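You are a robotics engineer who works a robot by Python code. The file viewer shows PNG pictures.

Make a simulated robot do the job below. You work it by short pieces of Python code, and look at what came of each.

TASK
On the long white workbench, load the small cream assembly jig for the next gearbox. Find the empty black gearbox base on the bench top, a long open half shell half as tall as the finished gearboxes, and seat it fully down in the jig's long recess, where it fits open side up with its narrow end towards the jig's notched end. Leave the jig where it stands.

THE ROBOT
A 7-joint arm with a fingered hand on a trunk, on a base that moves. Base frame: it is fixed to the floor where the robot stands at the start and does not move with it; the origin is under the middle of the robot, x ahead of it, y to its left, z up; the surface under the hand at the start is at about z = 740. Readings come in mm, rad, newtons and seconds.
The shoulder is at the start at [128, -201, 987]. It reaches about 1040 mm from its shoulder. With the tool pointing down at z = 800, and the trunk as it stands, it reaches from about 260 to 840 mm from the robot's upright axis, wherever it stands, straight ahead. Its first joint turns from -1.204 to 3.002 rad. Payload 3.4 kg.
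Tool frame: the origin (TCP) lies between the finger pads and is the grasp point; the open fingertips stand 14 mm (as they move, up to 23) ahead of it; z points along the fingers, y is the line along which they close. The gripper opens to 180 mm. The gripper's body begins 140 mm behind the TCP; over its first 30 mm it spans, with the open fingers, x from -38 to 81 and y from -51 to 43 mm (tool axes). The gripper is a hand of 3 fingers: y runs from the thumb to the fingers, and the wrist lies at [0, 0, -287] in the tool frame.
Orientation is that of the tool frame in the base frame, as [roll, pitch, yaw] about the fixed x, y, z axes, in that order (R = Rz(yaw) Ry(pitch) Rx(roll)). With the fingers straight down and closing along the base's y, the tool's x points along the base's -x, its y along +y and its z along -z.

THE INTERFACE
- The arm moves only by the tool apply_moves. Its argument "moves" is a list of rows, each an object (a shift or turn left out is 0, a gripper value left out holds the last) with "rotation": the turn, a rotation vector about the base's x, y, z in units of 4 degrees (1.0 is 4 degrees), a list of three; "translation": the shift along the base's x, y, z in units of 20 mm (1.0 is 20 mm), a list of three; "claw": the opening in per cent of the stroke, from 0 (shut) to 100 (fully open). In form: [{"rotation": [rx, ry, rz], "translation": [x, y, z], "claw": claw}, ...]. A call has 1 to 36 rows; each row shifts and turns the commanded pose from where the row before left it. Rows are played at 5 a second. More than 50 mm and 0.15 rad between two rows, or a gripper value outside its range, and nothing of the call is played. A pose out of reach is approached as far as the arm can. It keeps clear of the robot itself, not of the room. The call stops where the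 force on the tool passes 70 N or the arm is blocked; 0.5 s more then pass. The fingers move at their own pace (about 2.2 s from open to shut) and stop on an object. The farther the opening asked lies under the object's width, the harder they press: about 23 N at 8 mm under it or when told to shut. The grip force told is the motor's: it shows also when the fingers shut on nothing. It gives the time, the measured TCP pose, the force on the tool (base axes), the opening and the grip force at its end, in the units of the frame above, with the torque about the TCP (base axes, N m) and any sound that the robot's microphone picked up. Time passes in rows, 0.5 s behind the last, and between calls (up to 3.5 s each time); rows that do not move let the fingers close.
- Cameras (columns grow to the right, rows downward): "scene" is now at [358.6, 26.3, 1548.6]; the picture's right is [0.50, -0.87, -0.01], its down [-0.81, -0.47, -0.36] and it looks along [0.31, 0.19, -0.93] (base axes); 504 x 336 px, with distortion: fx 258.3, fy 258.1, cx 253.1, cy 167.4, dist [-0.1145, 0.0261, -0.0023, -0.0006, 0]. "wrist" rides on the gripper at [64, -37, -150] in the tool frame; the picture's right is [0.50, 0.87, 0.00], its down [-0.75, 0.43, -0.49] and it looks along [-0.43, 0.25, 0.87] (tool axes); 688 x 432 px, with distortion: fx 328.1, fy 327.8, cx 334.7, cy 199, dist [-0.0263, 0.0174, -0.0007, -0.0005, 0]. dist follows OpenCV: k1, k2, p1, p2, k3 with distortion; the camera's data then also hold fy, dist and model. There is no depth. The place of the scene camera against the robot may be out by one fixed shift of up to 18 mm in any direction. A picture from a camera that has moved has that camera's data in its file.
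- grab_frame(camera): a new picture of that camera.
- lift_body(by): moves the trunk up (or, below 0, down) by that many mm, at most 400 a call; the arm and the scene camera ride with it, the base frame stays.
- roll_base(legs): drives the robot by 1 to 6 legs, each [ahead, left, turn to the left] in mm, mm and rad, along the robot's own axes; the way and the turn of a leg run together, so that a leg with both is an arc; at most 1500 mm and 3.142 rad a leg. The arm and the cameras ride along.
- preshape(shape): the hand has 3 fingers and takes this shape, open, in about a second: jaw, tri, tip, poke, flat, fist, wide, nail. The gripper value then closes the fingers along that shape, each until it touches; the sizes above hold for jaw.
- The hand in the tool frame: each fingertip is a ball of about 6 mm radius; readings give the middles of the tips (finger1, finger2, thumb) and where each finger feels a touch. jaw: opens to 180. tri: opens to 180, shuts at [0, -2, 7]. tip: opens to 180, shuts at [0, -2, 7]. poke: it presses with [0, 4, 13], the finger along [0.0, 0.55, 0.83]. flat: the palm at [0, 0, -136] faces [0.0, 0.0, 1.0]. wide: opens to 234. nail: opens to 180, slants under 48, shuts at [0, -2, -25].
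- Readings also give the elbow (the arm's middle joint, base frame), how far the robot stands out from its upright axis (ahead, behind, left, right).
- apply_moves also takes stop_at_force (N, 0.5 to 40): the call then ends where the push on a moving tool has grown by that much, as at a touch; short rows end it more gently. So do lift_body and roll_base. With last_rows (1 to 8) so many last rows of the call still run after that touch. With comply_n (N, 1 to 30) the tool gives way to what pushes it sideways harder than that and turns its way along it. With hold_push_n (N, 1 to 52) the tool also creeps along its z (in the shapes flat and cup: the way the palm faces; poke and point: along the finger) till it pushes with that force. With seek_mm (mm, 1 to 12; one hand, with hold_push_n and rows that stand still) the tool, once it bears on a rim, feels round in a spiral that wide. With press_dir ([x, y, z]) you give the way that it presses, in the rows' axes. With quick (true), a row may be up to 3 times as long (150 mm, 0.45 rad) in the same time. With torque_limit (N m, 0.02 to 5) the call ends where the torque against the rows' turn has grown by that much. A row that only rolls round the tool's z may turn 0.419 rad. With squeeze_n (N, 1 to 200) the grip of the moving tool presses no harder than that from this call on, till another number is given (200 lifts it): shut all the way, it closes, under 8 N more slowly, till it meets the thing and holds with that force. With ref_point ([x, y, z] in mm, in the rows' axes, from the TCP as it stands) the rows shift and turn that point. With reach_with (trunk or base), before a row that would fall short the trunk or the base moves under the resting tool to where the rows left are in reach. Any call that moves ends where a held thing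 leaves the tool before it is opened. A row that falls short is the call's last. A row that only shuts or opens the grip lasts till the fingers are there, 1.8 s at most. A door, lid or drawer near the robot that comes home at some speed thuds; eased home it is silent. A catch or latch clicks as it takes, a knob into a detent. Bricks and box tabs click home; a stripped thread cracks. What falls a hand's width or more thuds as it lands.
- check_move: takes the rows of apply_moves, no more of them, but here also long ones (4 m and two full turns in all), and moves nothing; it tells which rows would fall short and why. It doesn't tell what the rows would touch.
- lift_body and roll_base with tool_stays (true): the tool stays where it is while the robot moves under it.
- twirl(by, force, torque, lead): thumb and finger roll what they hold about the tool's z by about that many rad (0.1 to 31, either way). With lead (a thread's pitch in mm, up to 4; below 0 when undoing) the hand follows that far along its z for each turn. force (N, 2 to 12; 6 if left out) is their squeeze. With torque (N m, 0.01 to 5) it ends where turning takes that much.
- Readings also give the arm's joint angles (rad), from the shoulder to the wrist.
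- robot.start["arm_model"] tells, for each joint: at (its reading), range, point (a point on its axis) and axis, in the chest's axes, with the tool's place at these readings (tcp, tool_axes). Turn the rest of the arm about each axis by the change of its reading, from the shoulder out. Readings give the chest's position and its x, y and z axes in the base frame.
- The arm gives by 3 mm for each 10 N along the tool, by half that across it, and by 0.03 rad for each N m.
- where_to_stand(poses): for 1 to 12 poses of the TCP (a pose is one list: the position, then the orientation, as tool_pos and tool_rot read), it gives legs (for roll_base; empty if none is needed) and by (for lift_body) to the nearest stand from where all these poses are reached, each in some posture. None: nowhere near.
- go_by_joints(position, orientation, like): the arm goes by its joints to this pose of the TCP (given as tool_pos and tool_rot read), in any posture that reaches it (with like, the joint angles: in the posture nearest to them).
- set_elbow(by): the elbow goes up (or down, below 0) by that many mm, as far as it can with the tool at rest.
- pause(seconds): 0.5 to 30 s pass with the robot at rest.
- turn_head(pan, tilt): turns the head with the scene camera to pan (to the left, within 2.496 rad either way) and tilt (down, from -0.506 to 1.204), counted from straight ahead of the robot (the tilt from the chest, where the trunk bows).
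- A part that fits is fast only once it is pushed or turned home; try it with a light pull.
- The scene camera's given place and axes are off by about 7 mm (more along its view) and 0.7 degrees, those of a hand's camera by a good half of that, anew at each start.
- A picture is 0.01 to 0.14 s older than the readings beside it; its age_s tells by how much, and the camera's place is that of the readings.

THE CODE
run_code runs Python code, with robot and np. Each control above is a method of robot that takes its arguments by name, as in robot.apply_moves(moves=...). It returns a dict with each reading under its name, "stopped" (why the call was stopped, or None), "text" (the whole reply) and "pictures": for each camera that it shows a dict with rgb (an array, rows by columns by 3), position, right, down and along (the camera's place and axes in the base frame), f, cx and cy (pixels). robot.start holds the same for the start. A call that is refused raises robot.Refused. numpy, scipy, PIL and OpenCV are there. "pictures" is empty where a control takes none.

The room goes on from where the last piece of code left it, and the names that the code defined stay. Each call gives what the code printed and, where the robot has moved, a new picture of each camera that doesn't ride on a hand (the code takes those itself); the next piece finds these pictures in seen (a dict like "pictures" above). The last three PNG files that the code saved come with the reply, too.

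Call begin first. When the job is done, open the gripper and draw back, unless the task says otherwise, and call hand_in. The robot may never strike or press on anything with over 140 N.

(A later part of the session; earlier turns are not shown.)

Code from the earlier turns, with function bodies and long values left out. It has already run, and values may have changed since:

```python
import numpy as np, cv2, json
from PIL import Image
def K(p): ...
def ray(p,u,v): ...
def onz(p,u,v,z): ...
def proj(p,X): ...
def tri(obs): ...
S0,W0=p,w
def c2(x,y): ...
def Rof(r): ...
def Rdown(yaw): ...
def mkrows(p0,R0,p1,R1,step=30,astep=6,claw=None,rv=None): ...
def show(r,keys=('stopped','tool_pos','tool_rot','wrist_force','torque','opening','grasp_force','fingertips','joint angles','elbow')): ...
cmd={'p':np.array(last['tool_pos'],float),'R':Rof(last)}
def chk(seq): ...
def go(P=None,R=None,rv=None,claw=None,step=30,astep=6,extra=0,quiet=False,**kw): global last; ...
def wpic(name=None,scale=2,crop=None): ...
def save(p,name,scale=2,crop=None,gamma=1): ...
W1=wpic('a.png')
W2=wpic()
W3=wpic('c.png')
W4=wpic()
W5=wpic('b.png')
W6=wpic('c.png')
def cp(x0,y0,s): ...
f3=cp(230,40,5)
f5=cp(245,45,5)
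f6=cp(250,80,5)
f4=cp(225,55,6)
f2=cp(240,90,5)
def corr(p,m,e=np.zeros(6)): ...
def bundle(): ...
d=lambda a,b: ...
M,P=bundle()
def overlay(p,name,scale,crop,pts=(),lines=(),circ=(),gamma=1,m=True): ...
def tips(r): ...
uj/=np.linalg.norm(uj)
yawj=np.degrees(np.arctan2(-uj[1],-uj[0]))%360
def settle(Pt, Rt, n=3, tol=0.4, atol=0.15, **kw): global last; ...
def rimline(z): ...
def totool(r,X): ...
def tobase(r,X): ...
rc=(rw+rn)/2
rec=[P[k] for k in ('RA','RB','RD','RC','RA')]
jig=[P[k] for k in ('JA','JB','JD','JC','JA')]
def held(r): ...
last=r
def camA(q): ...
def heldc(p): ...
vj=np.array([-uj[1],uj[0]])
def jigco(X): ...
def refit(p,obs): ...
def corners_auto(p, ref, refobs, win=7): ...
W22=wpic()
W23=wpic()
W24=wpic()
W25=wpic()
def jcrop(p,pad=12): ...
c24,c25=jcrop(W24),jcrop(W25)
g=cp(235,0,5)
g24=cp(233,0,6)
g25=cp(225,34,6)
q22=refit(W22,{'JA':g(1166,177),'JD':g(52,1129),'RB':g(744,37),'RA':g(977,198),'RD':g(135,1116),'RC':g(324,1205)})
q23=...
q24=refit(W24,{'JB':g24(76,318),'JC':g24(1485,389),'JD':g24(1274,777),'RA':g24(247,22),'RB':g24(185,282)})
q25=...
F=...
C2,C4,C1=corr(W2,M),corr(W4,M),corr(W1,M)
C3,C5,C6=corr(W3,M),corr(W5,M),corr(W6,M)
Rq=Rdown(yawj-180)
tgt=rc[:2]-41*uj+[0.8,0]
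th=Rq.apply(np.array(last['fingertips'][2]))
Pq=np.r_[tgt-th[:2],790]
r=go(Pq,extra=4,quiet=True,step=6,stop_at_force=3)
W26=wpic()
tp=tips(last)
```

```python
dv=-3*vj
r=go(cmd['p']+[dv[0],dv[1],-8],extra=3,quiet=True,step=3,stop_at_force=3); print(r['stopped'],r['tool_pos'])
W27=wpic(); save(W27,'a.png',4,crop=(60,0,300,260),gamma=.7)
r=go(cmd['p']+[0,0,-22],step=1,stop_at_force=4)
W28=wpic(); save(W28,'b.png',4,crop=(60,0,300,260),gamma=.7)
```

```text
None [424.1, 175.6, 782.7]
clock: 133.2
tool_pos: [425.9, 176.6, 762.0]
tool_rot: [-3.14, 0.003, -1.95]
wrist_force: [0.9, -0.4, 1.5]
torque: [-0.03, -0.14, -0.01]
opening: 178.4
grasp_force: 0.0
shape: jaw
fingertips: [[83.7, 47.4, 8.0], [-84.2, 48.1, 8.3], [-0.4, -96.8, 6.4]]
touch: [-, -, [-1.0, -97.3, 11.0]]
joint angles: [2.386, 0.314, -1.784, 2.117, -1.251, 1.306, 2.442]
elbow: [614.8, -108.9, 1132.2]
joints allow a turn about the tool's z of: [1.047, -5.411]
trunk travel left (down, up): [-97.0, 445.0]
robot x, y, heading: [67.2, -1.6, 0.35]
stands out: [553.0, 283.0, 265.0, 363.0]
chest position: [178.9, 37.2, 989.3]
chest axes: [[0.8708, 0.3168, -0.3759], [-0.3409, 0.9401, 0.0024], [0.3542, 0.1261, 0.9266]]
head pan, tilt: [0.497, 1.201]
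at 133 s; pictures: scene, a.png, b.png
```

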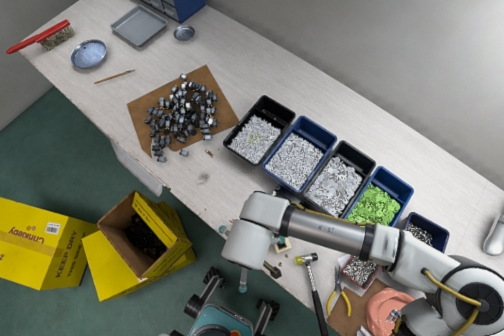

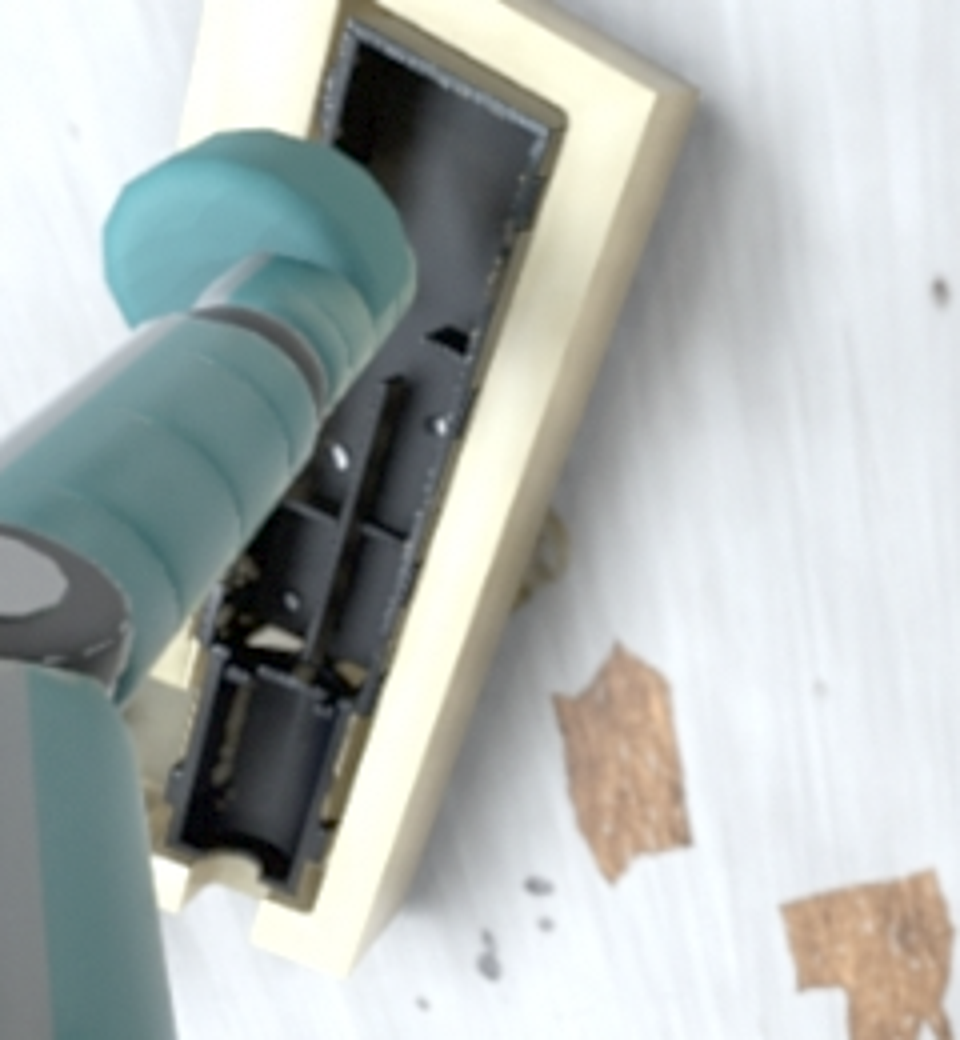

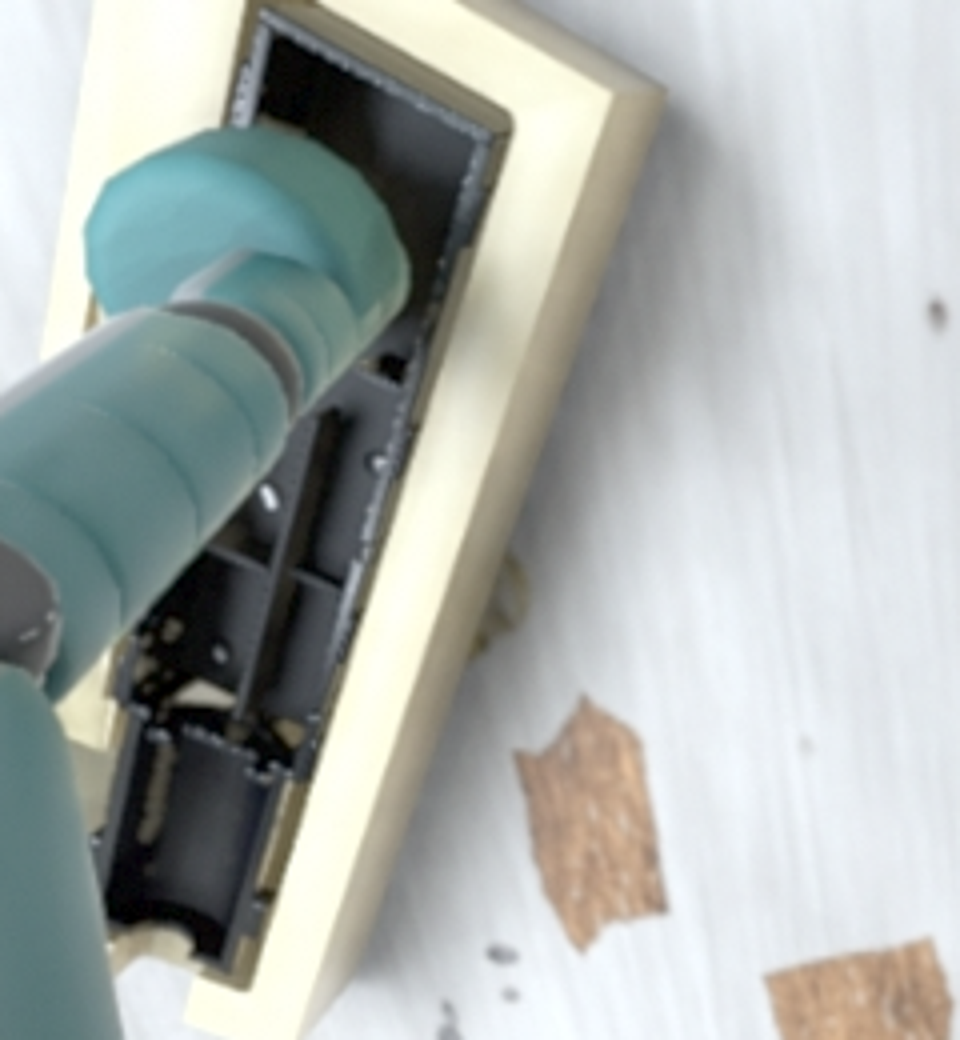

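```python
r=go(cmd['p']+[0,0,30],extra=0,quiet=True,step=3)
r=go([430,175,850],extra=0,quiet=True,step=12)
r=go([505,150,850],Rdown(60),extra=4,quiet=True,step=15)
W29=wpic(); c29=jcrop(W29,20)
overlay(W29,'a.png',5,c29,lines=[jig],gamma=.7)
r=go([500,120,950],extra=0,quiet=True,step=20)
r=go([470,-40,970],Rdown(30),extra=4,quiet=True,step=25); print(r['text'])
S9=robot.grab_frame(camera='scene')['pictures']['scene']; save(S9,'b.png',3)
# compare with the start picture by warping it to this view over the bench plane
uu,vv=np.meshgrid(np.arange(504),np.arange(336))
n=cv2.undistortPoints(np.stack([uu,vv],-1).reshape(-1,1,2).astype(float),K(S9),np.array(S9['dist']))[:,0]
D=n[:,:1]*S9['right']+n[:,1:]*S9['down']+S9['along'];X=S9['position']+D*((760-S9['position'][2])/D[:,2:])
m=proj(S0,X).reshape(336,504,2).astype(np.float32)
wz=cv2.remap(S0['rgb'],m[...,0],m[...,1],cv2.INTER_LINEAR)
Image.fromarray(wz).resize((1512,1008),Image.BICUBIC).save('c.png')
```

```text
clock: 143.7
tool_pos: [469.2, -39.1, 971.0]
tool_rot: [3.134, -0.001, -2.619]
wrist_force: [-0.6, -0.3, 0.0]
mean force: [-0.15, -0.19, 0.04]
torque: [0.02, 0.01, -0.02]
opening: 180.0
grasp_force: 0.0
shape: jaw
fingertips: [[83.7, 47.4, 8.0], [-84.2, 48.1, 8.3], [-0.7, -95.8, 7.0]]
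joint angles: [2.691, 0.995, -1.607, 2.183, -0.873, 1.806, 2.665]
elbow: [520.0, -375.8, 1159.5]
joints allow a turn about the tool's z of: [0.349, -5.76]
trunk travel left (down, up): [-105.0, 437.0]
robot x, y, heading: [67.2, -1.5, 0.35]
stands out: [474.0, 285.0, 265.0, 580.0]
chest position: [174.9, 32.6, 1001.1]
chest axes: [[0.8789, 0.3204, -0.3533], [-0.3409, 0.9401, 0.0047], [0.3336, 0.1163, 0.9355]]
head pan, tilt: [0.497, 1.201]
at 144 s; pictures: scene, a.png, b.png, c.png
```

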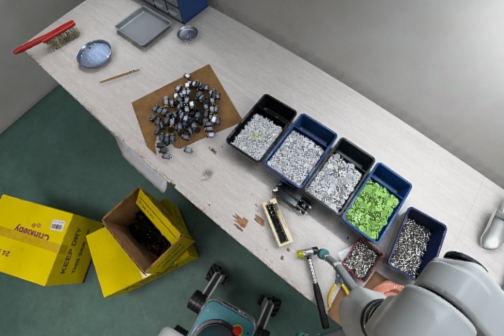

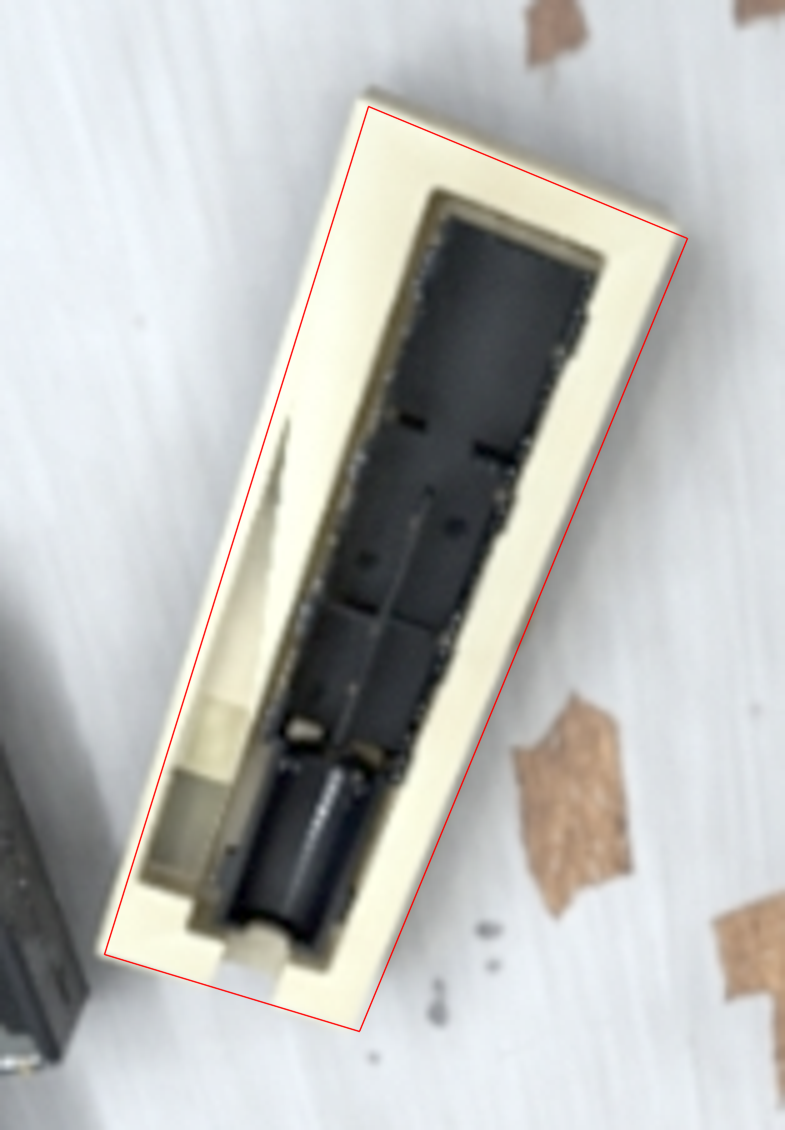

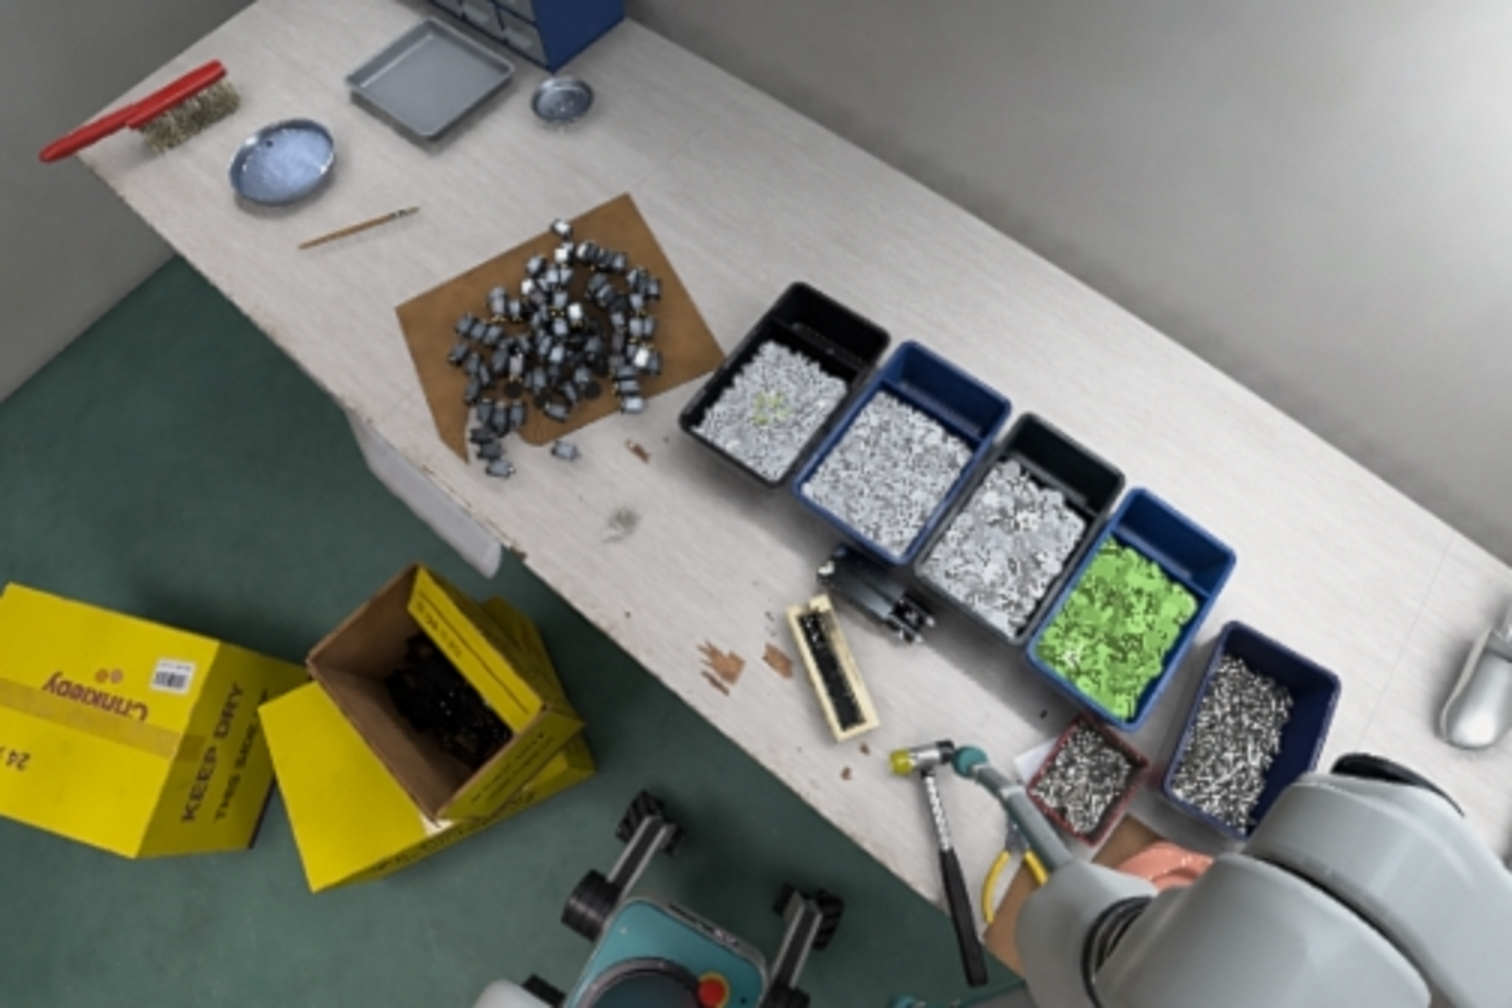

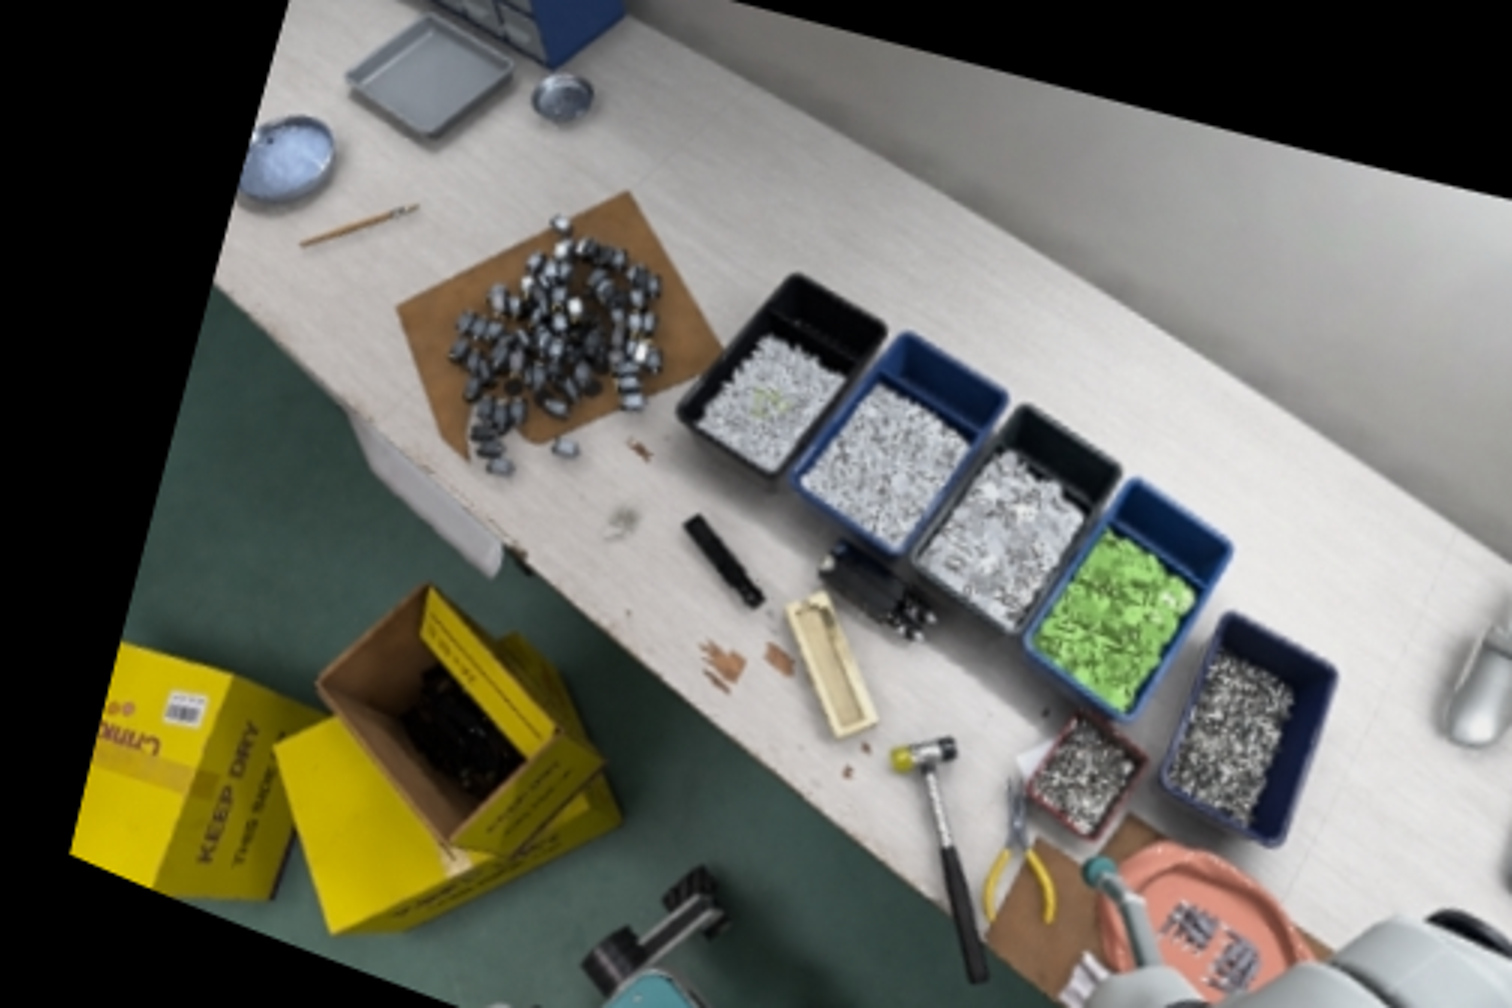

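```python
r=go([500,130,930],Rdown(60),extra=0,quiet=True,step=25)
r=go([545,195,850],Rdown(150),extra=4,quiet=True,step=15); print(r['stopped'],r['tool_pos'])
W30=wpic(); c30=jcrop(W30)
r=go([527,185,850],Rdown(249),extra=0,quiet=True,step=15)
r=go([527,185,822],extra=4,quiet=True,step=8); print(r['stopped'],r['tool_pos'])
W31=wpic(); c31=jcrop(W31)
r=go([527,185,870],extra=1,quiet=True,step=12)
print(c29,c30,c31)
save(W30,'a.png',6,crop=c30,gamma=.7);save(W31,'b.png',5,crop=c31,gamma=.7);save(W29,'c.png',5,crop=c29,gamma=.7)
```

```text
None [542.4, 193.2, 851.6]
None [524.7, 183.2, 823.0]
(228, 30, 385, 256) (242, 57, 468, 205) (254, 3, 451, 244)
at 157 s; pictures: scene, a.png, b.png, c.png
```

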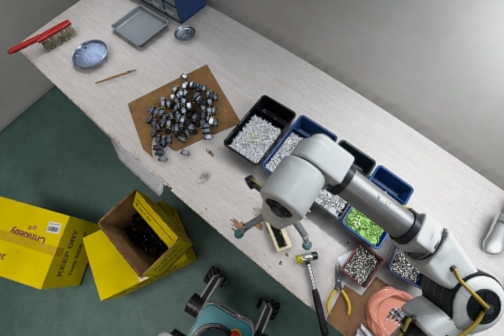

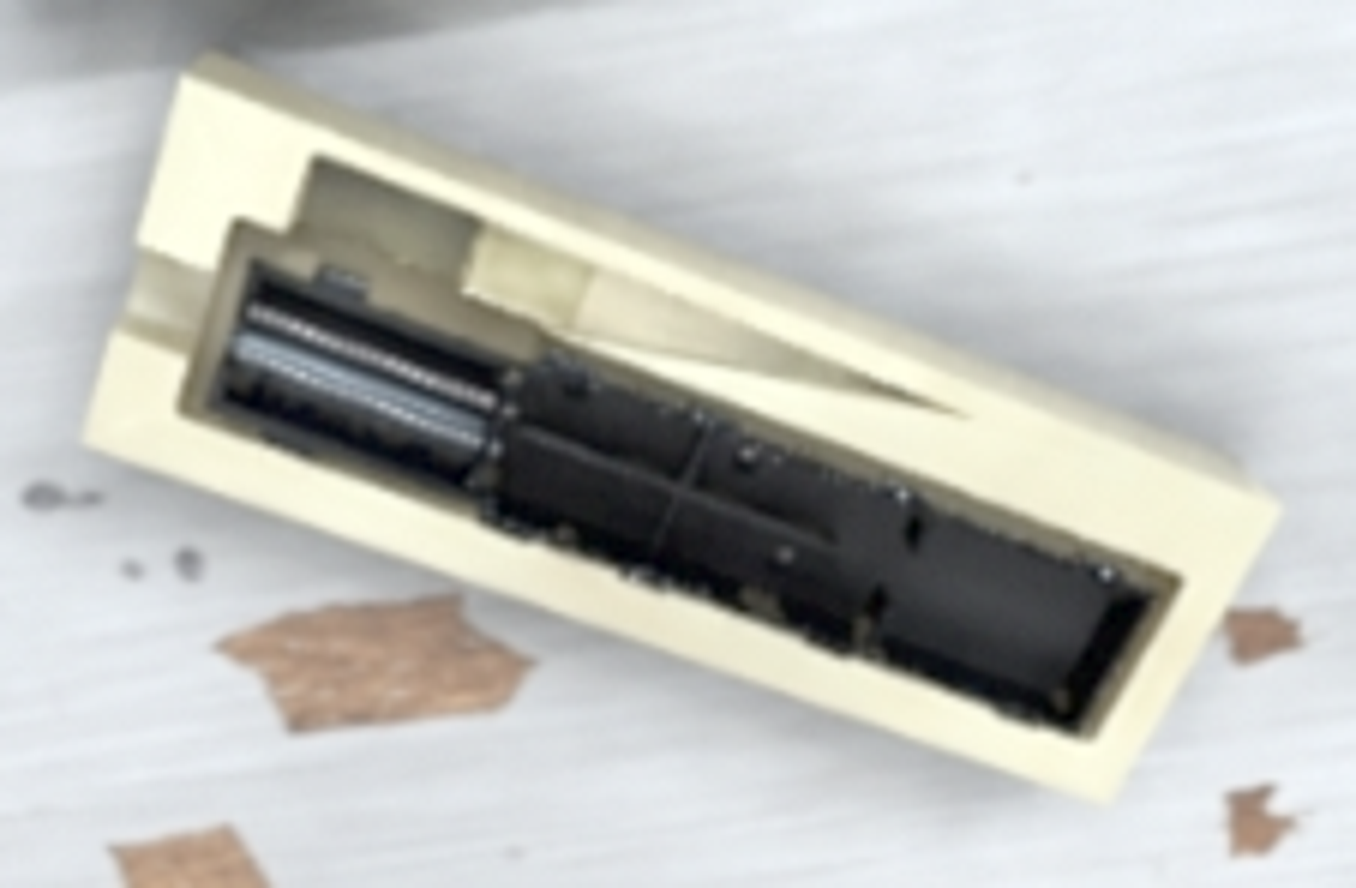

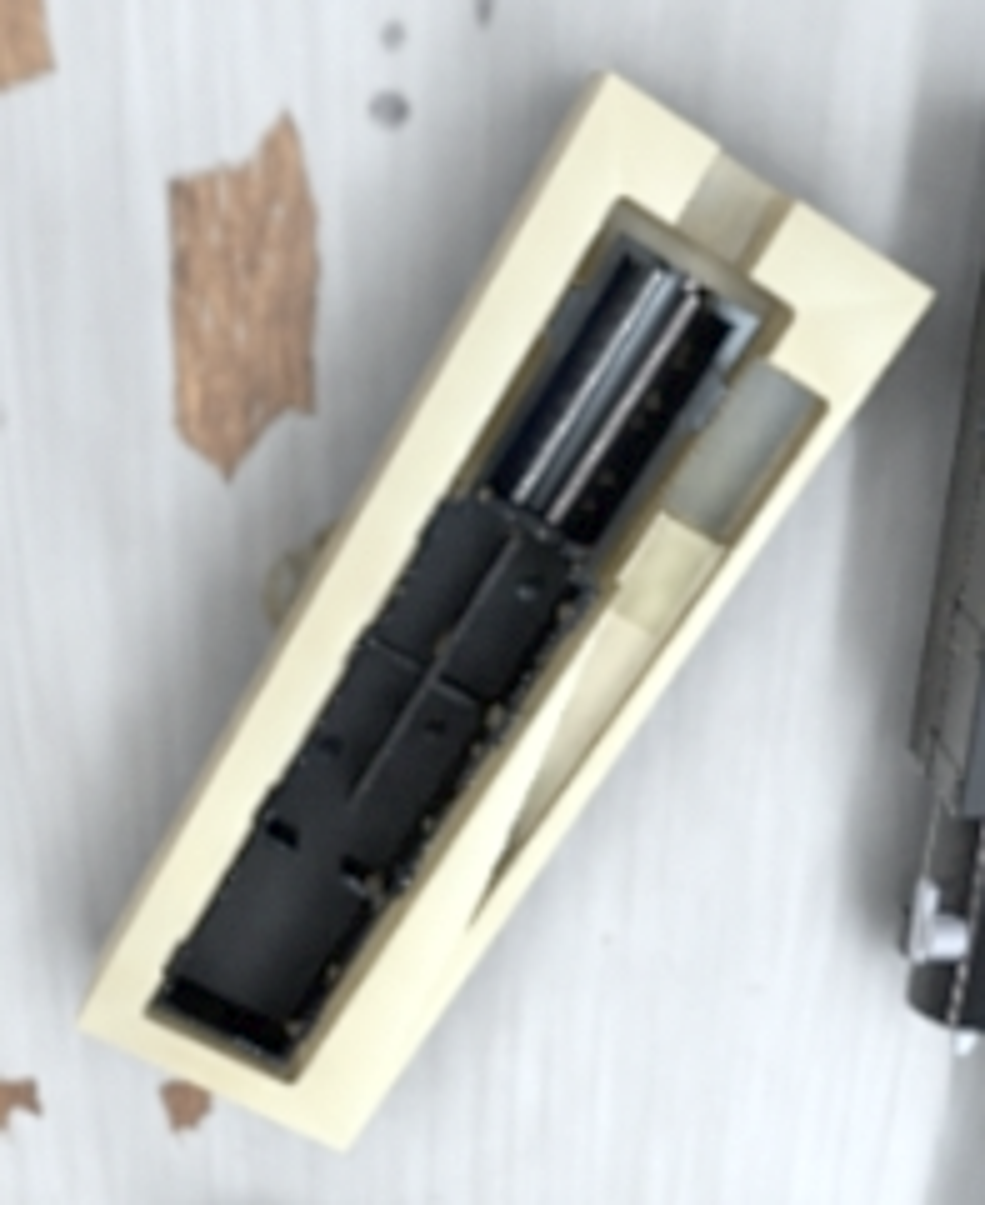

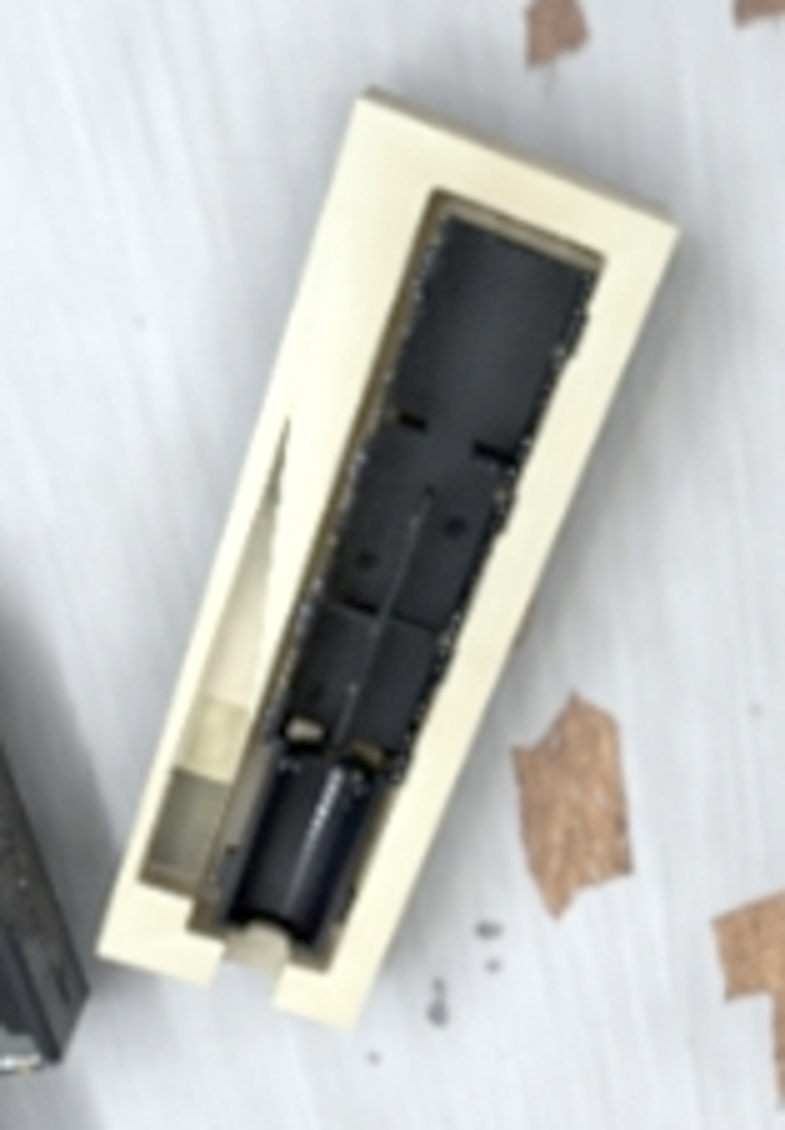

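```python
a=cp(242,57,6);b=cp(254,3,5);c=cp(228,30,5)
q30=refit(W30,{'JA':a(183,70),'JB':a(80,441),'JC':a(1283,507),'JD':a(1107,807),'RA':a(235,216),'RB':a(176,412),'RC':a(1185,578),'RD':a(1091,741)})
q31=refit(W31,{'JA':b(937,293),'JB':b(611,68),'JC':b(344,1154),'JD':b(76,1024),'RA':b(797,313),'RB':b(622,194),'RC':b(294,1085),'RD':b(142,1013)})
q29=refit(W29,{'JA':c(96,951),'JB':c(353,1030),'JC':c(360,97),'JD':c(681,229),'RA':c(186,927),'RB':c(329,973),'RC':c(435,186),'RD':c(608,257)})
F={'H1':[(q30,*a(574,383)),(q31,*b(529,586))],
'H2':[(q30,*a(750,460)),(q31,*b(435,724)),(q29,*c(366,560))],
'H3':[(q30,*a(785,560)),(q31,*b(330,744)),(q29,*c(455,527))],
'BN1':[(q30,*a(205,410)),(q31,*b(621,231)),(q29,*c(320,957))],
'BN2':[(q30,*a(250,255)),(q31,*b(760,318)),(q29,*c(214,921))],
'BW1':[(q30,*a(1075,737)),(q31,*b(150,1000)),(q29,*c(598,274))],
'BW2':[(q30,*a(1156,592)),(q31,*b(283,1064)),(q29,*c(446,213))]}
for n,o in F.items(): X,e=tri(o); print(n,jigco(X),np.abs(e).max())
r=go([500,120,950],rv=[0,0,-120],quiet=True,step=20)
r=go([470,-40,970],rv=[0,0,-95],extra=4,quiet=True,step=25); print(r['stopped'],r['tool_pos'],r['opening'])
save(robot.grab_frame(camera='scene')['pictures']['scene'],'a.png',3)
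```

```text
e [-0.41  0.15  0.31 -0.04  0.08 -0.1 ] res [-0.   0.4  0.  -0.   0.2  0.4 -0.  -0.  -0.1 -0.3 -0.  -0.1 -0.1 -0.3
 -0.   0.1]
e [-0.82  0.25 -0.26  0.08  0.18 -0.16] res [ 0.   0.3  0.2  0.3  0.2 -0.2 -0.4  0.3  0.  -0.5 -0.1  0.  -0.1 -0.3
 -0.   0.1]
e [-0.51  0.9  -0.75  0.04  0.09  0.  ] res [ 0.2  0.1 -0.  -0.2  0.1  0.3 -0.   0.3  0.1  0.1 -0.3 -0.2 -0.1 -0.1
  0.1 -0.2]
H1 [ 17.6  -5.  752.9] 0.5
H2 [ -6.4  -4.1 753.9] 0.6
H3 [-16.5   7.2 753.6] 0.7
BN1 [ 60.6  10.6 765.3] 0.2
BN2 [ 60.9  -8.9 764.1] 0.6
BW1 [-61.3  12.6 764.1] 0.4
BW2 [-61.2  -9.8 763.9] 0.5
None [467.0, -39.1, 968.9] 180.0
at 166 s; pictures: scene, a.png
```

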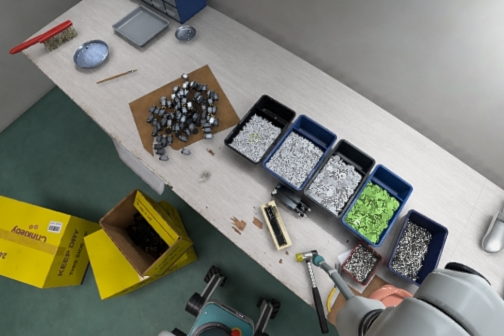

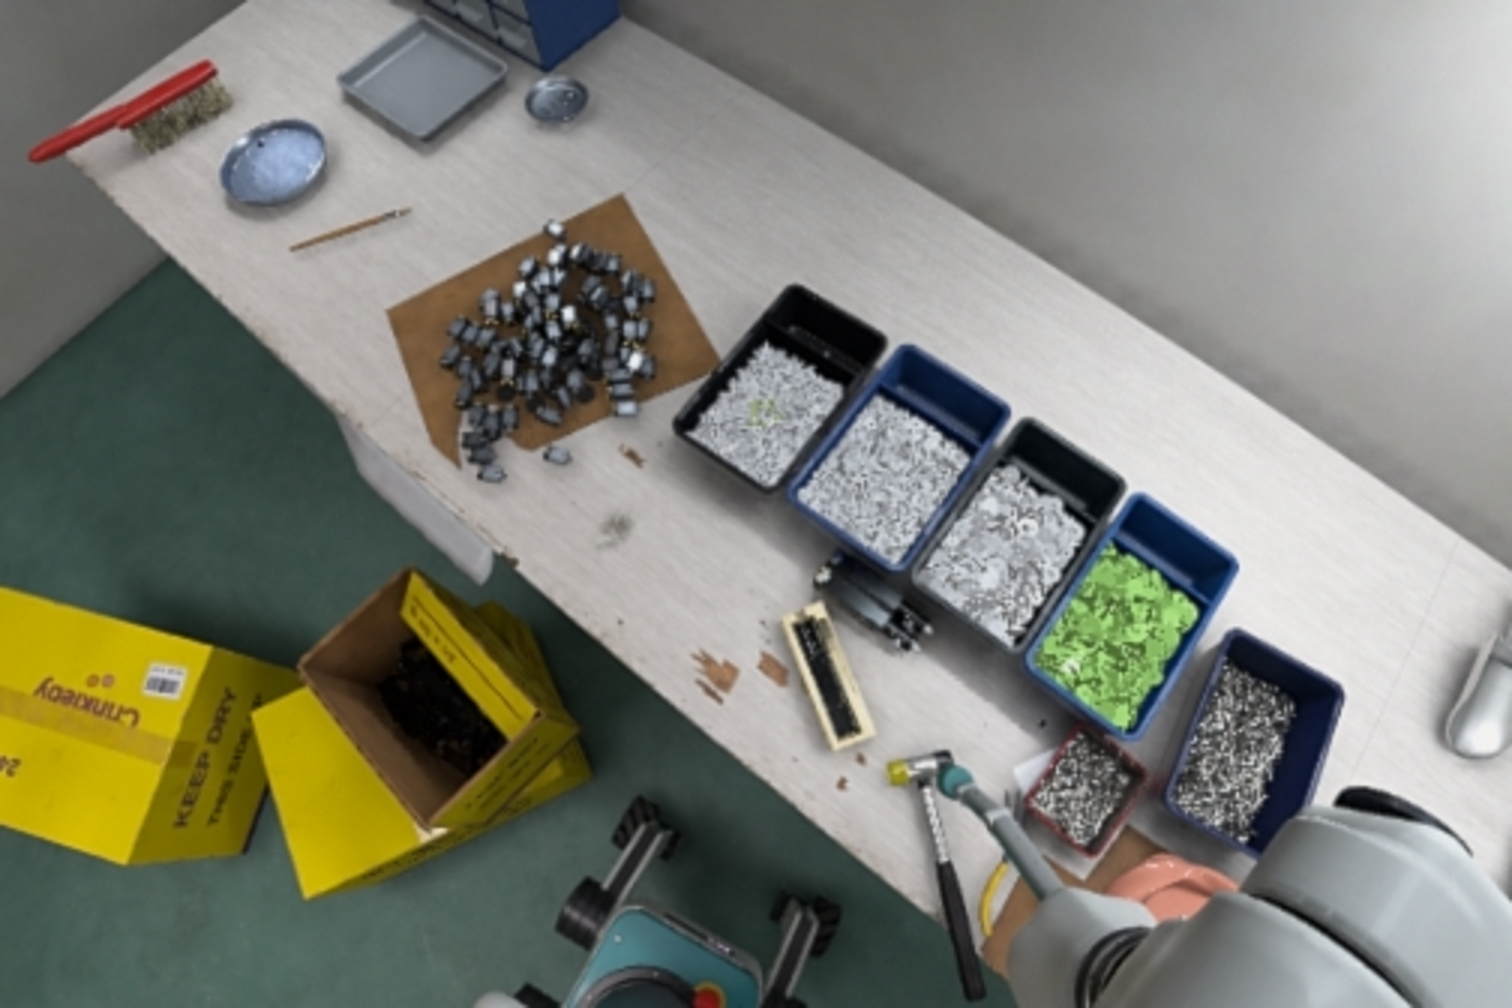

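Request:
hand_in()

```text
Handed in.
```

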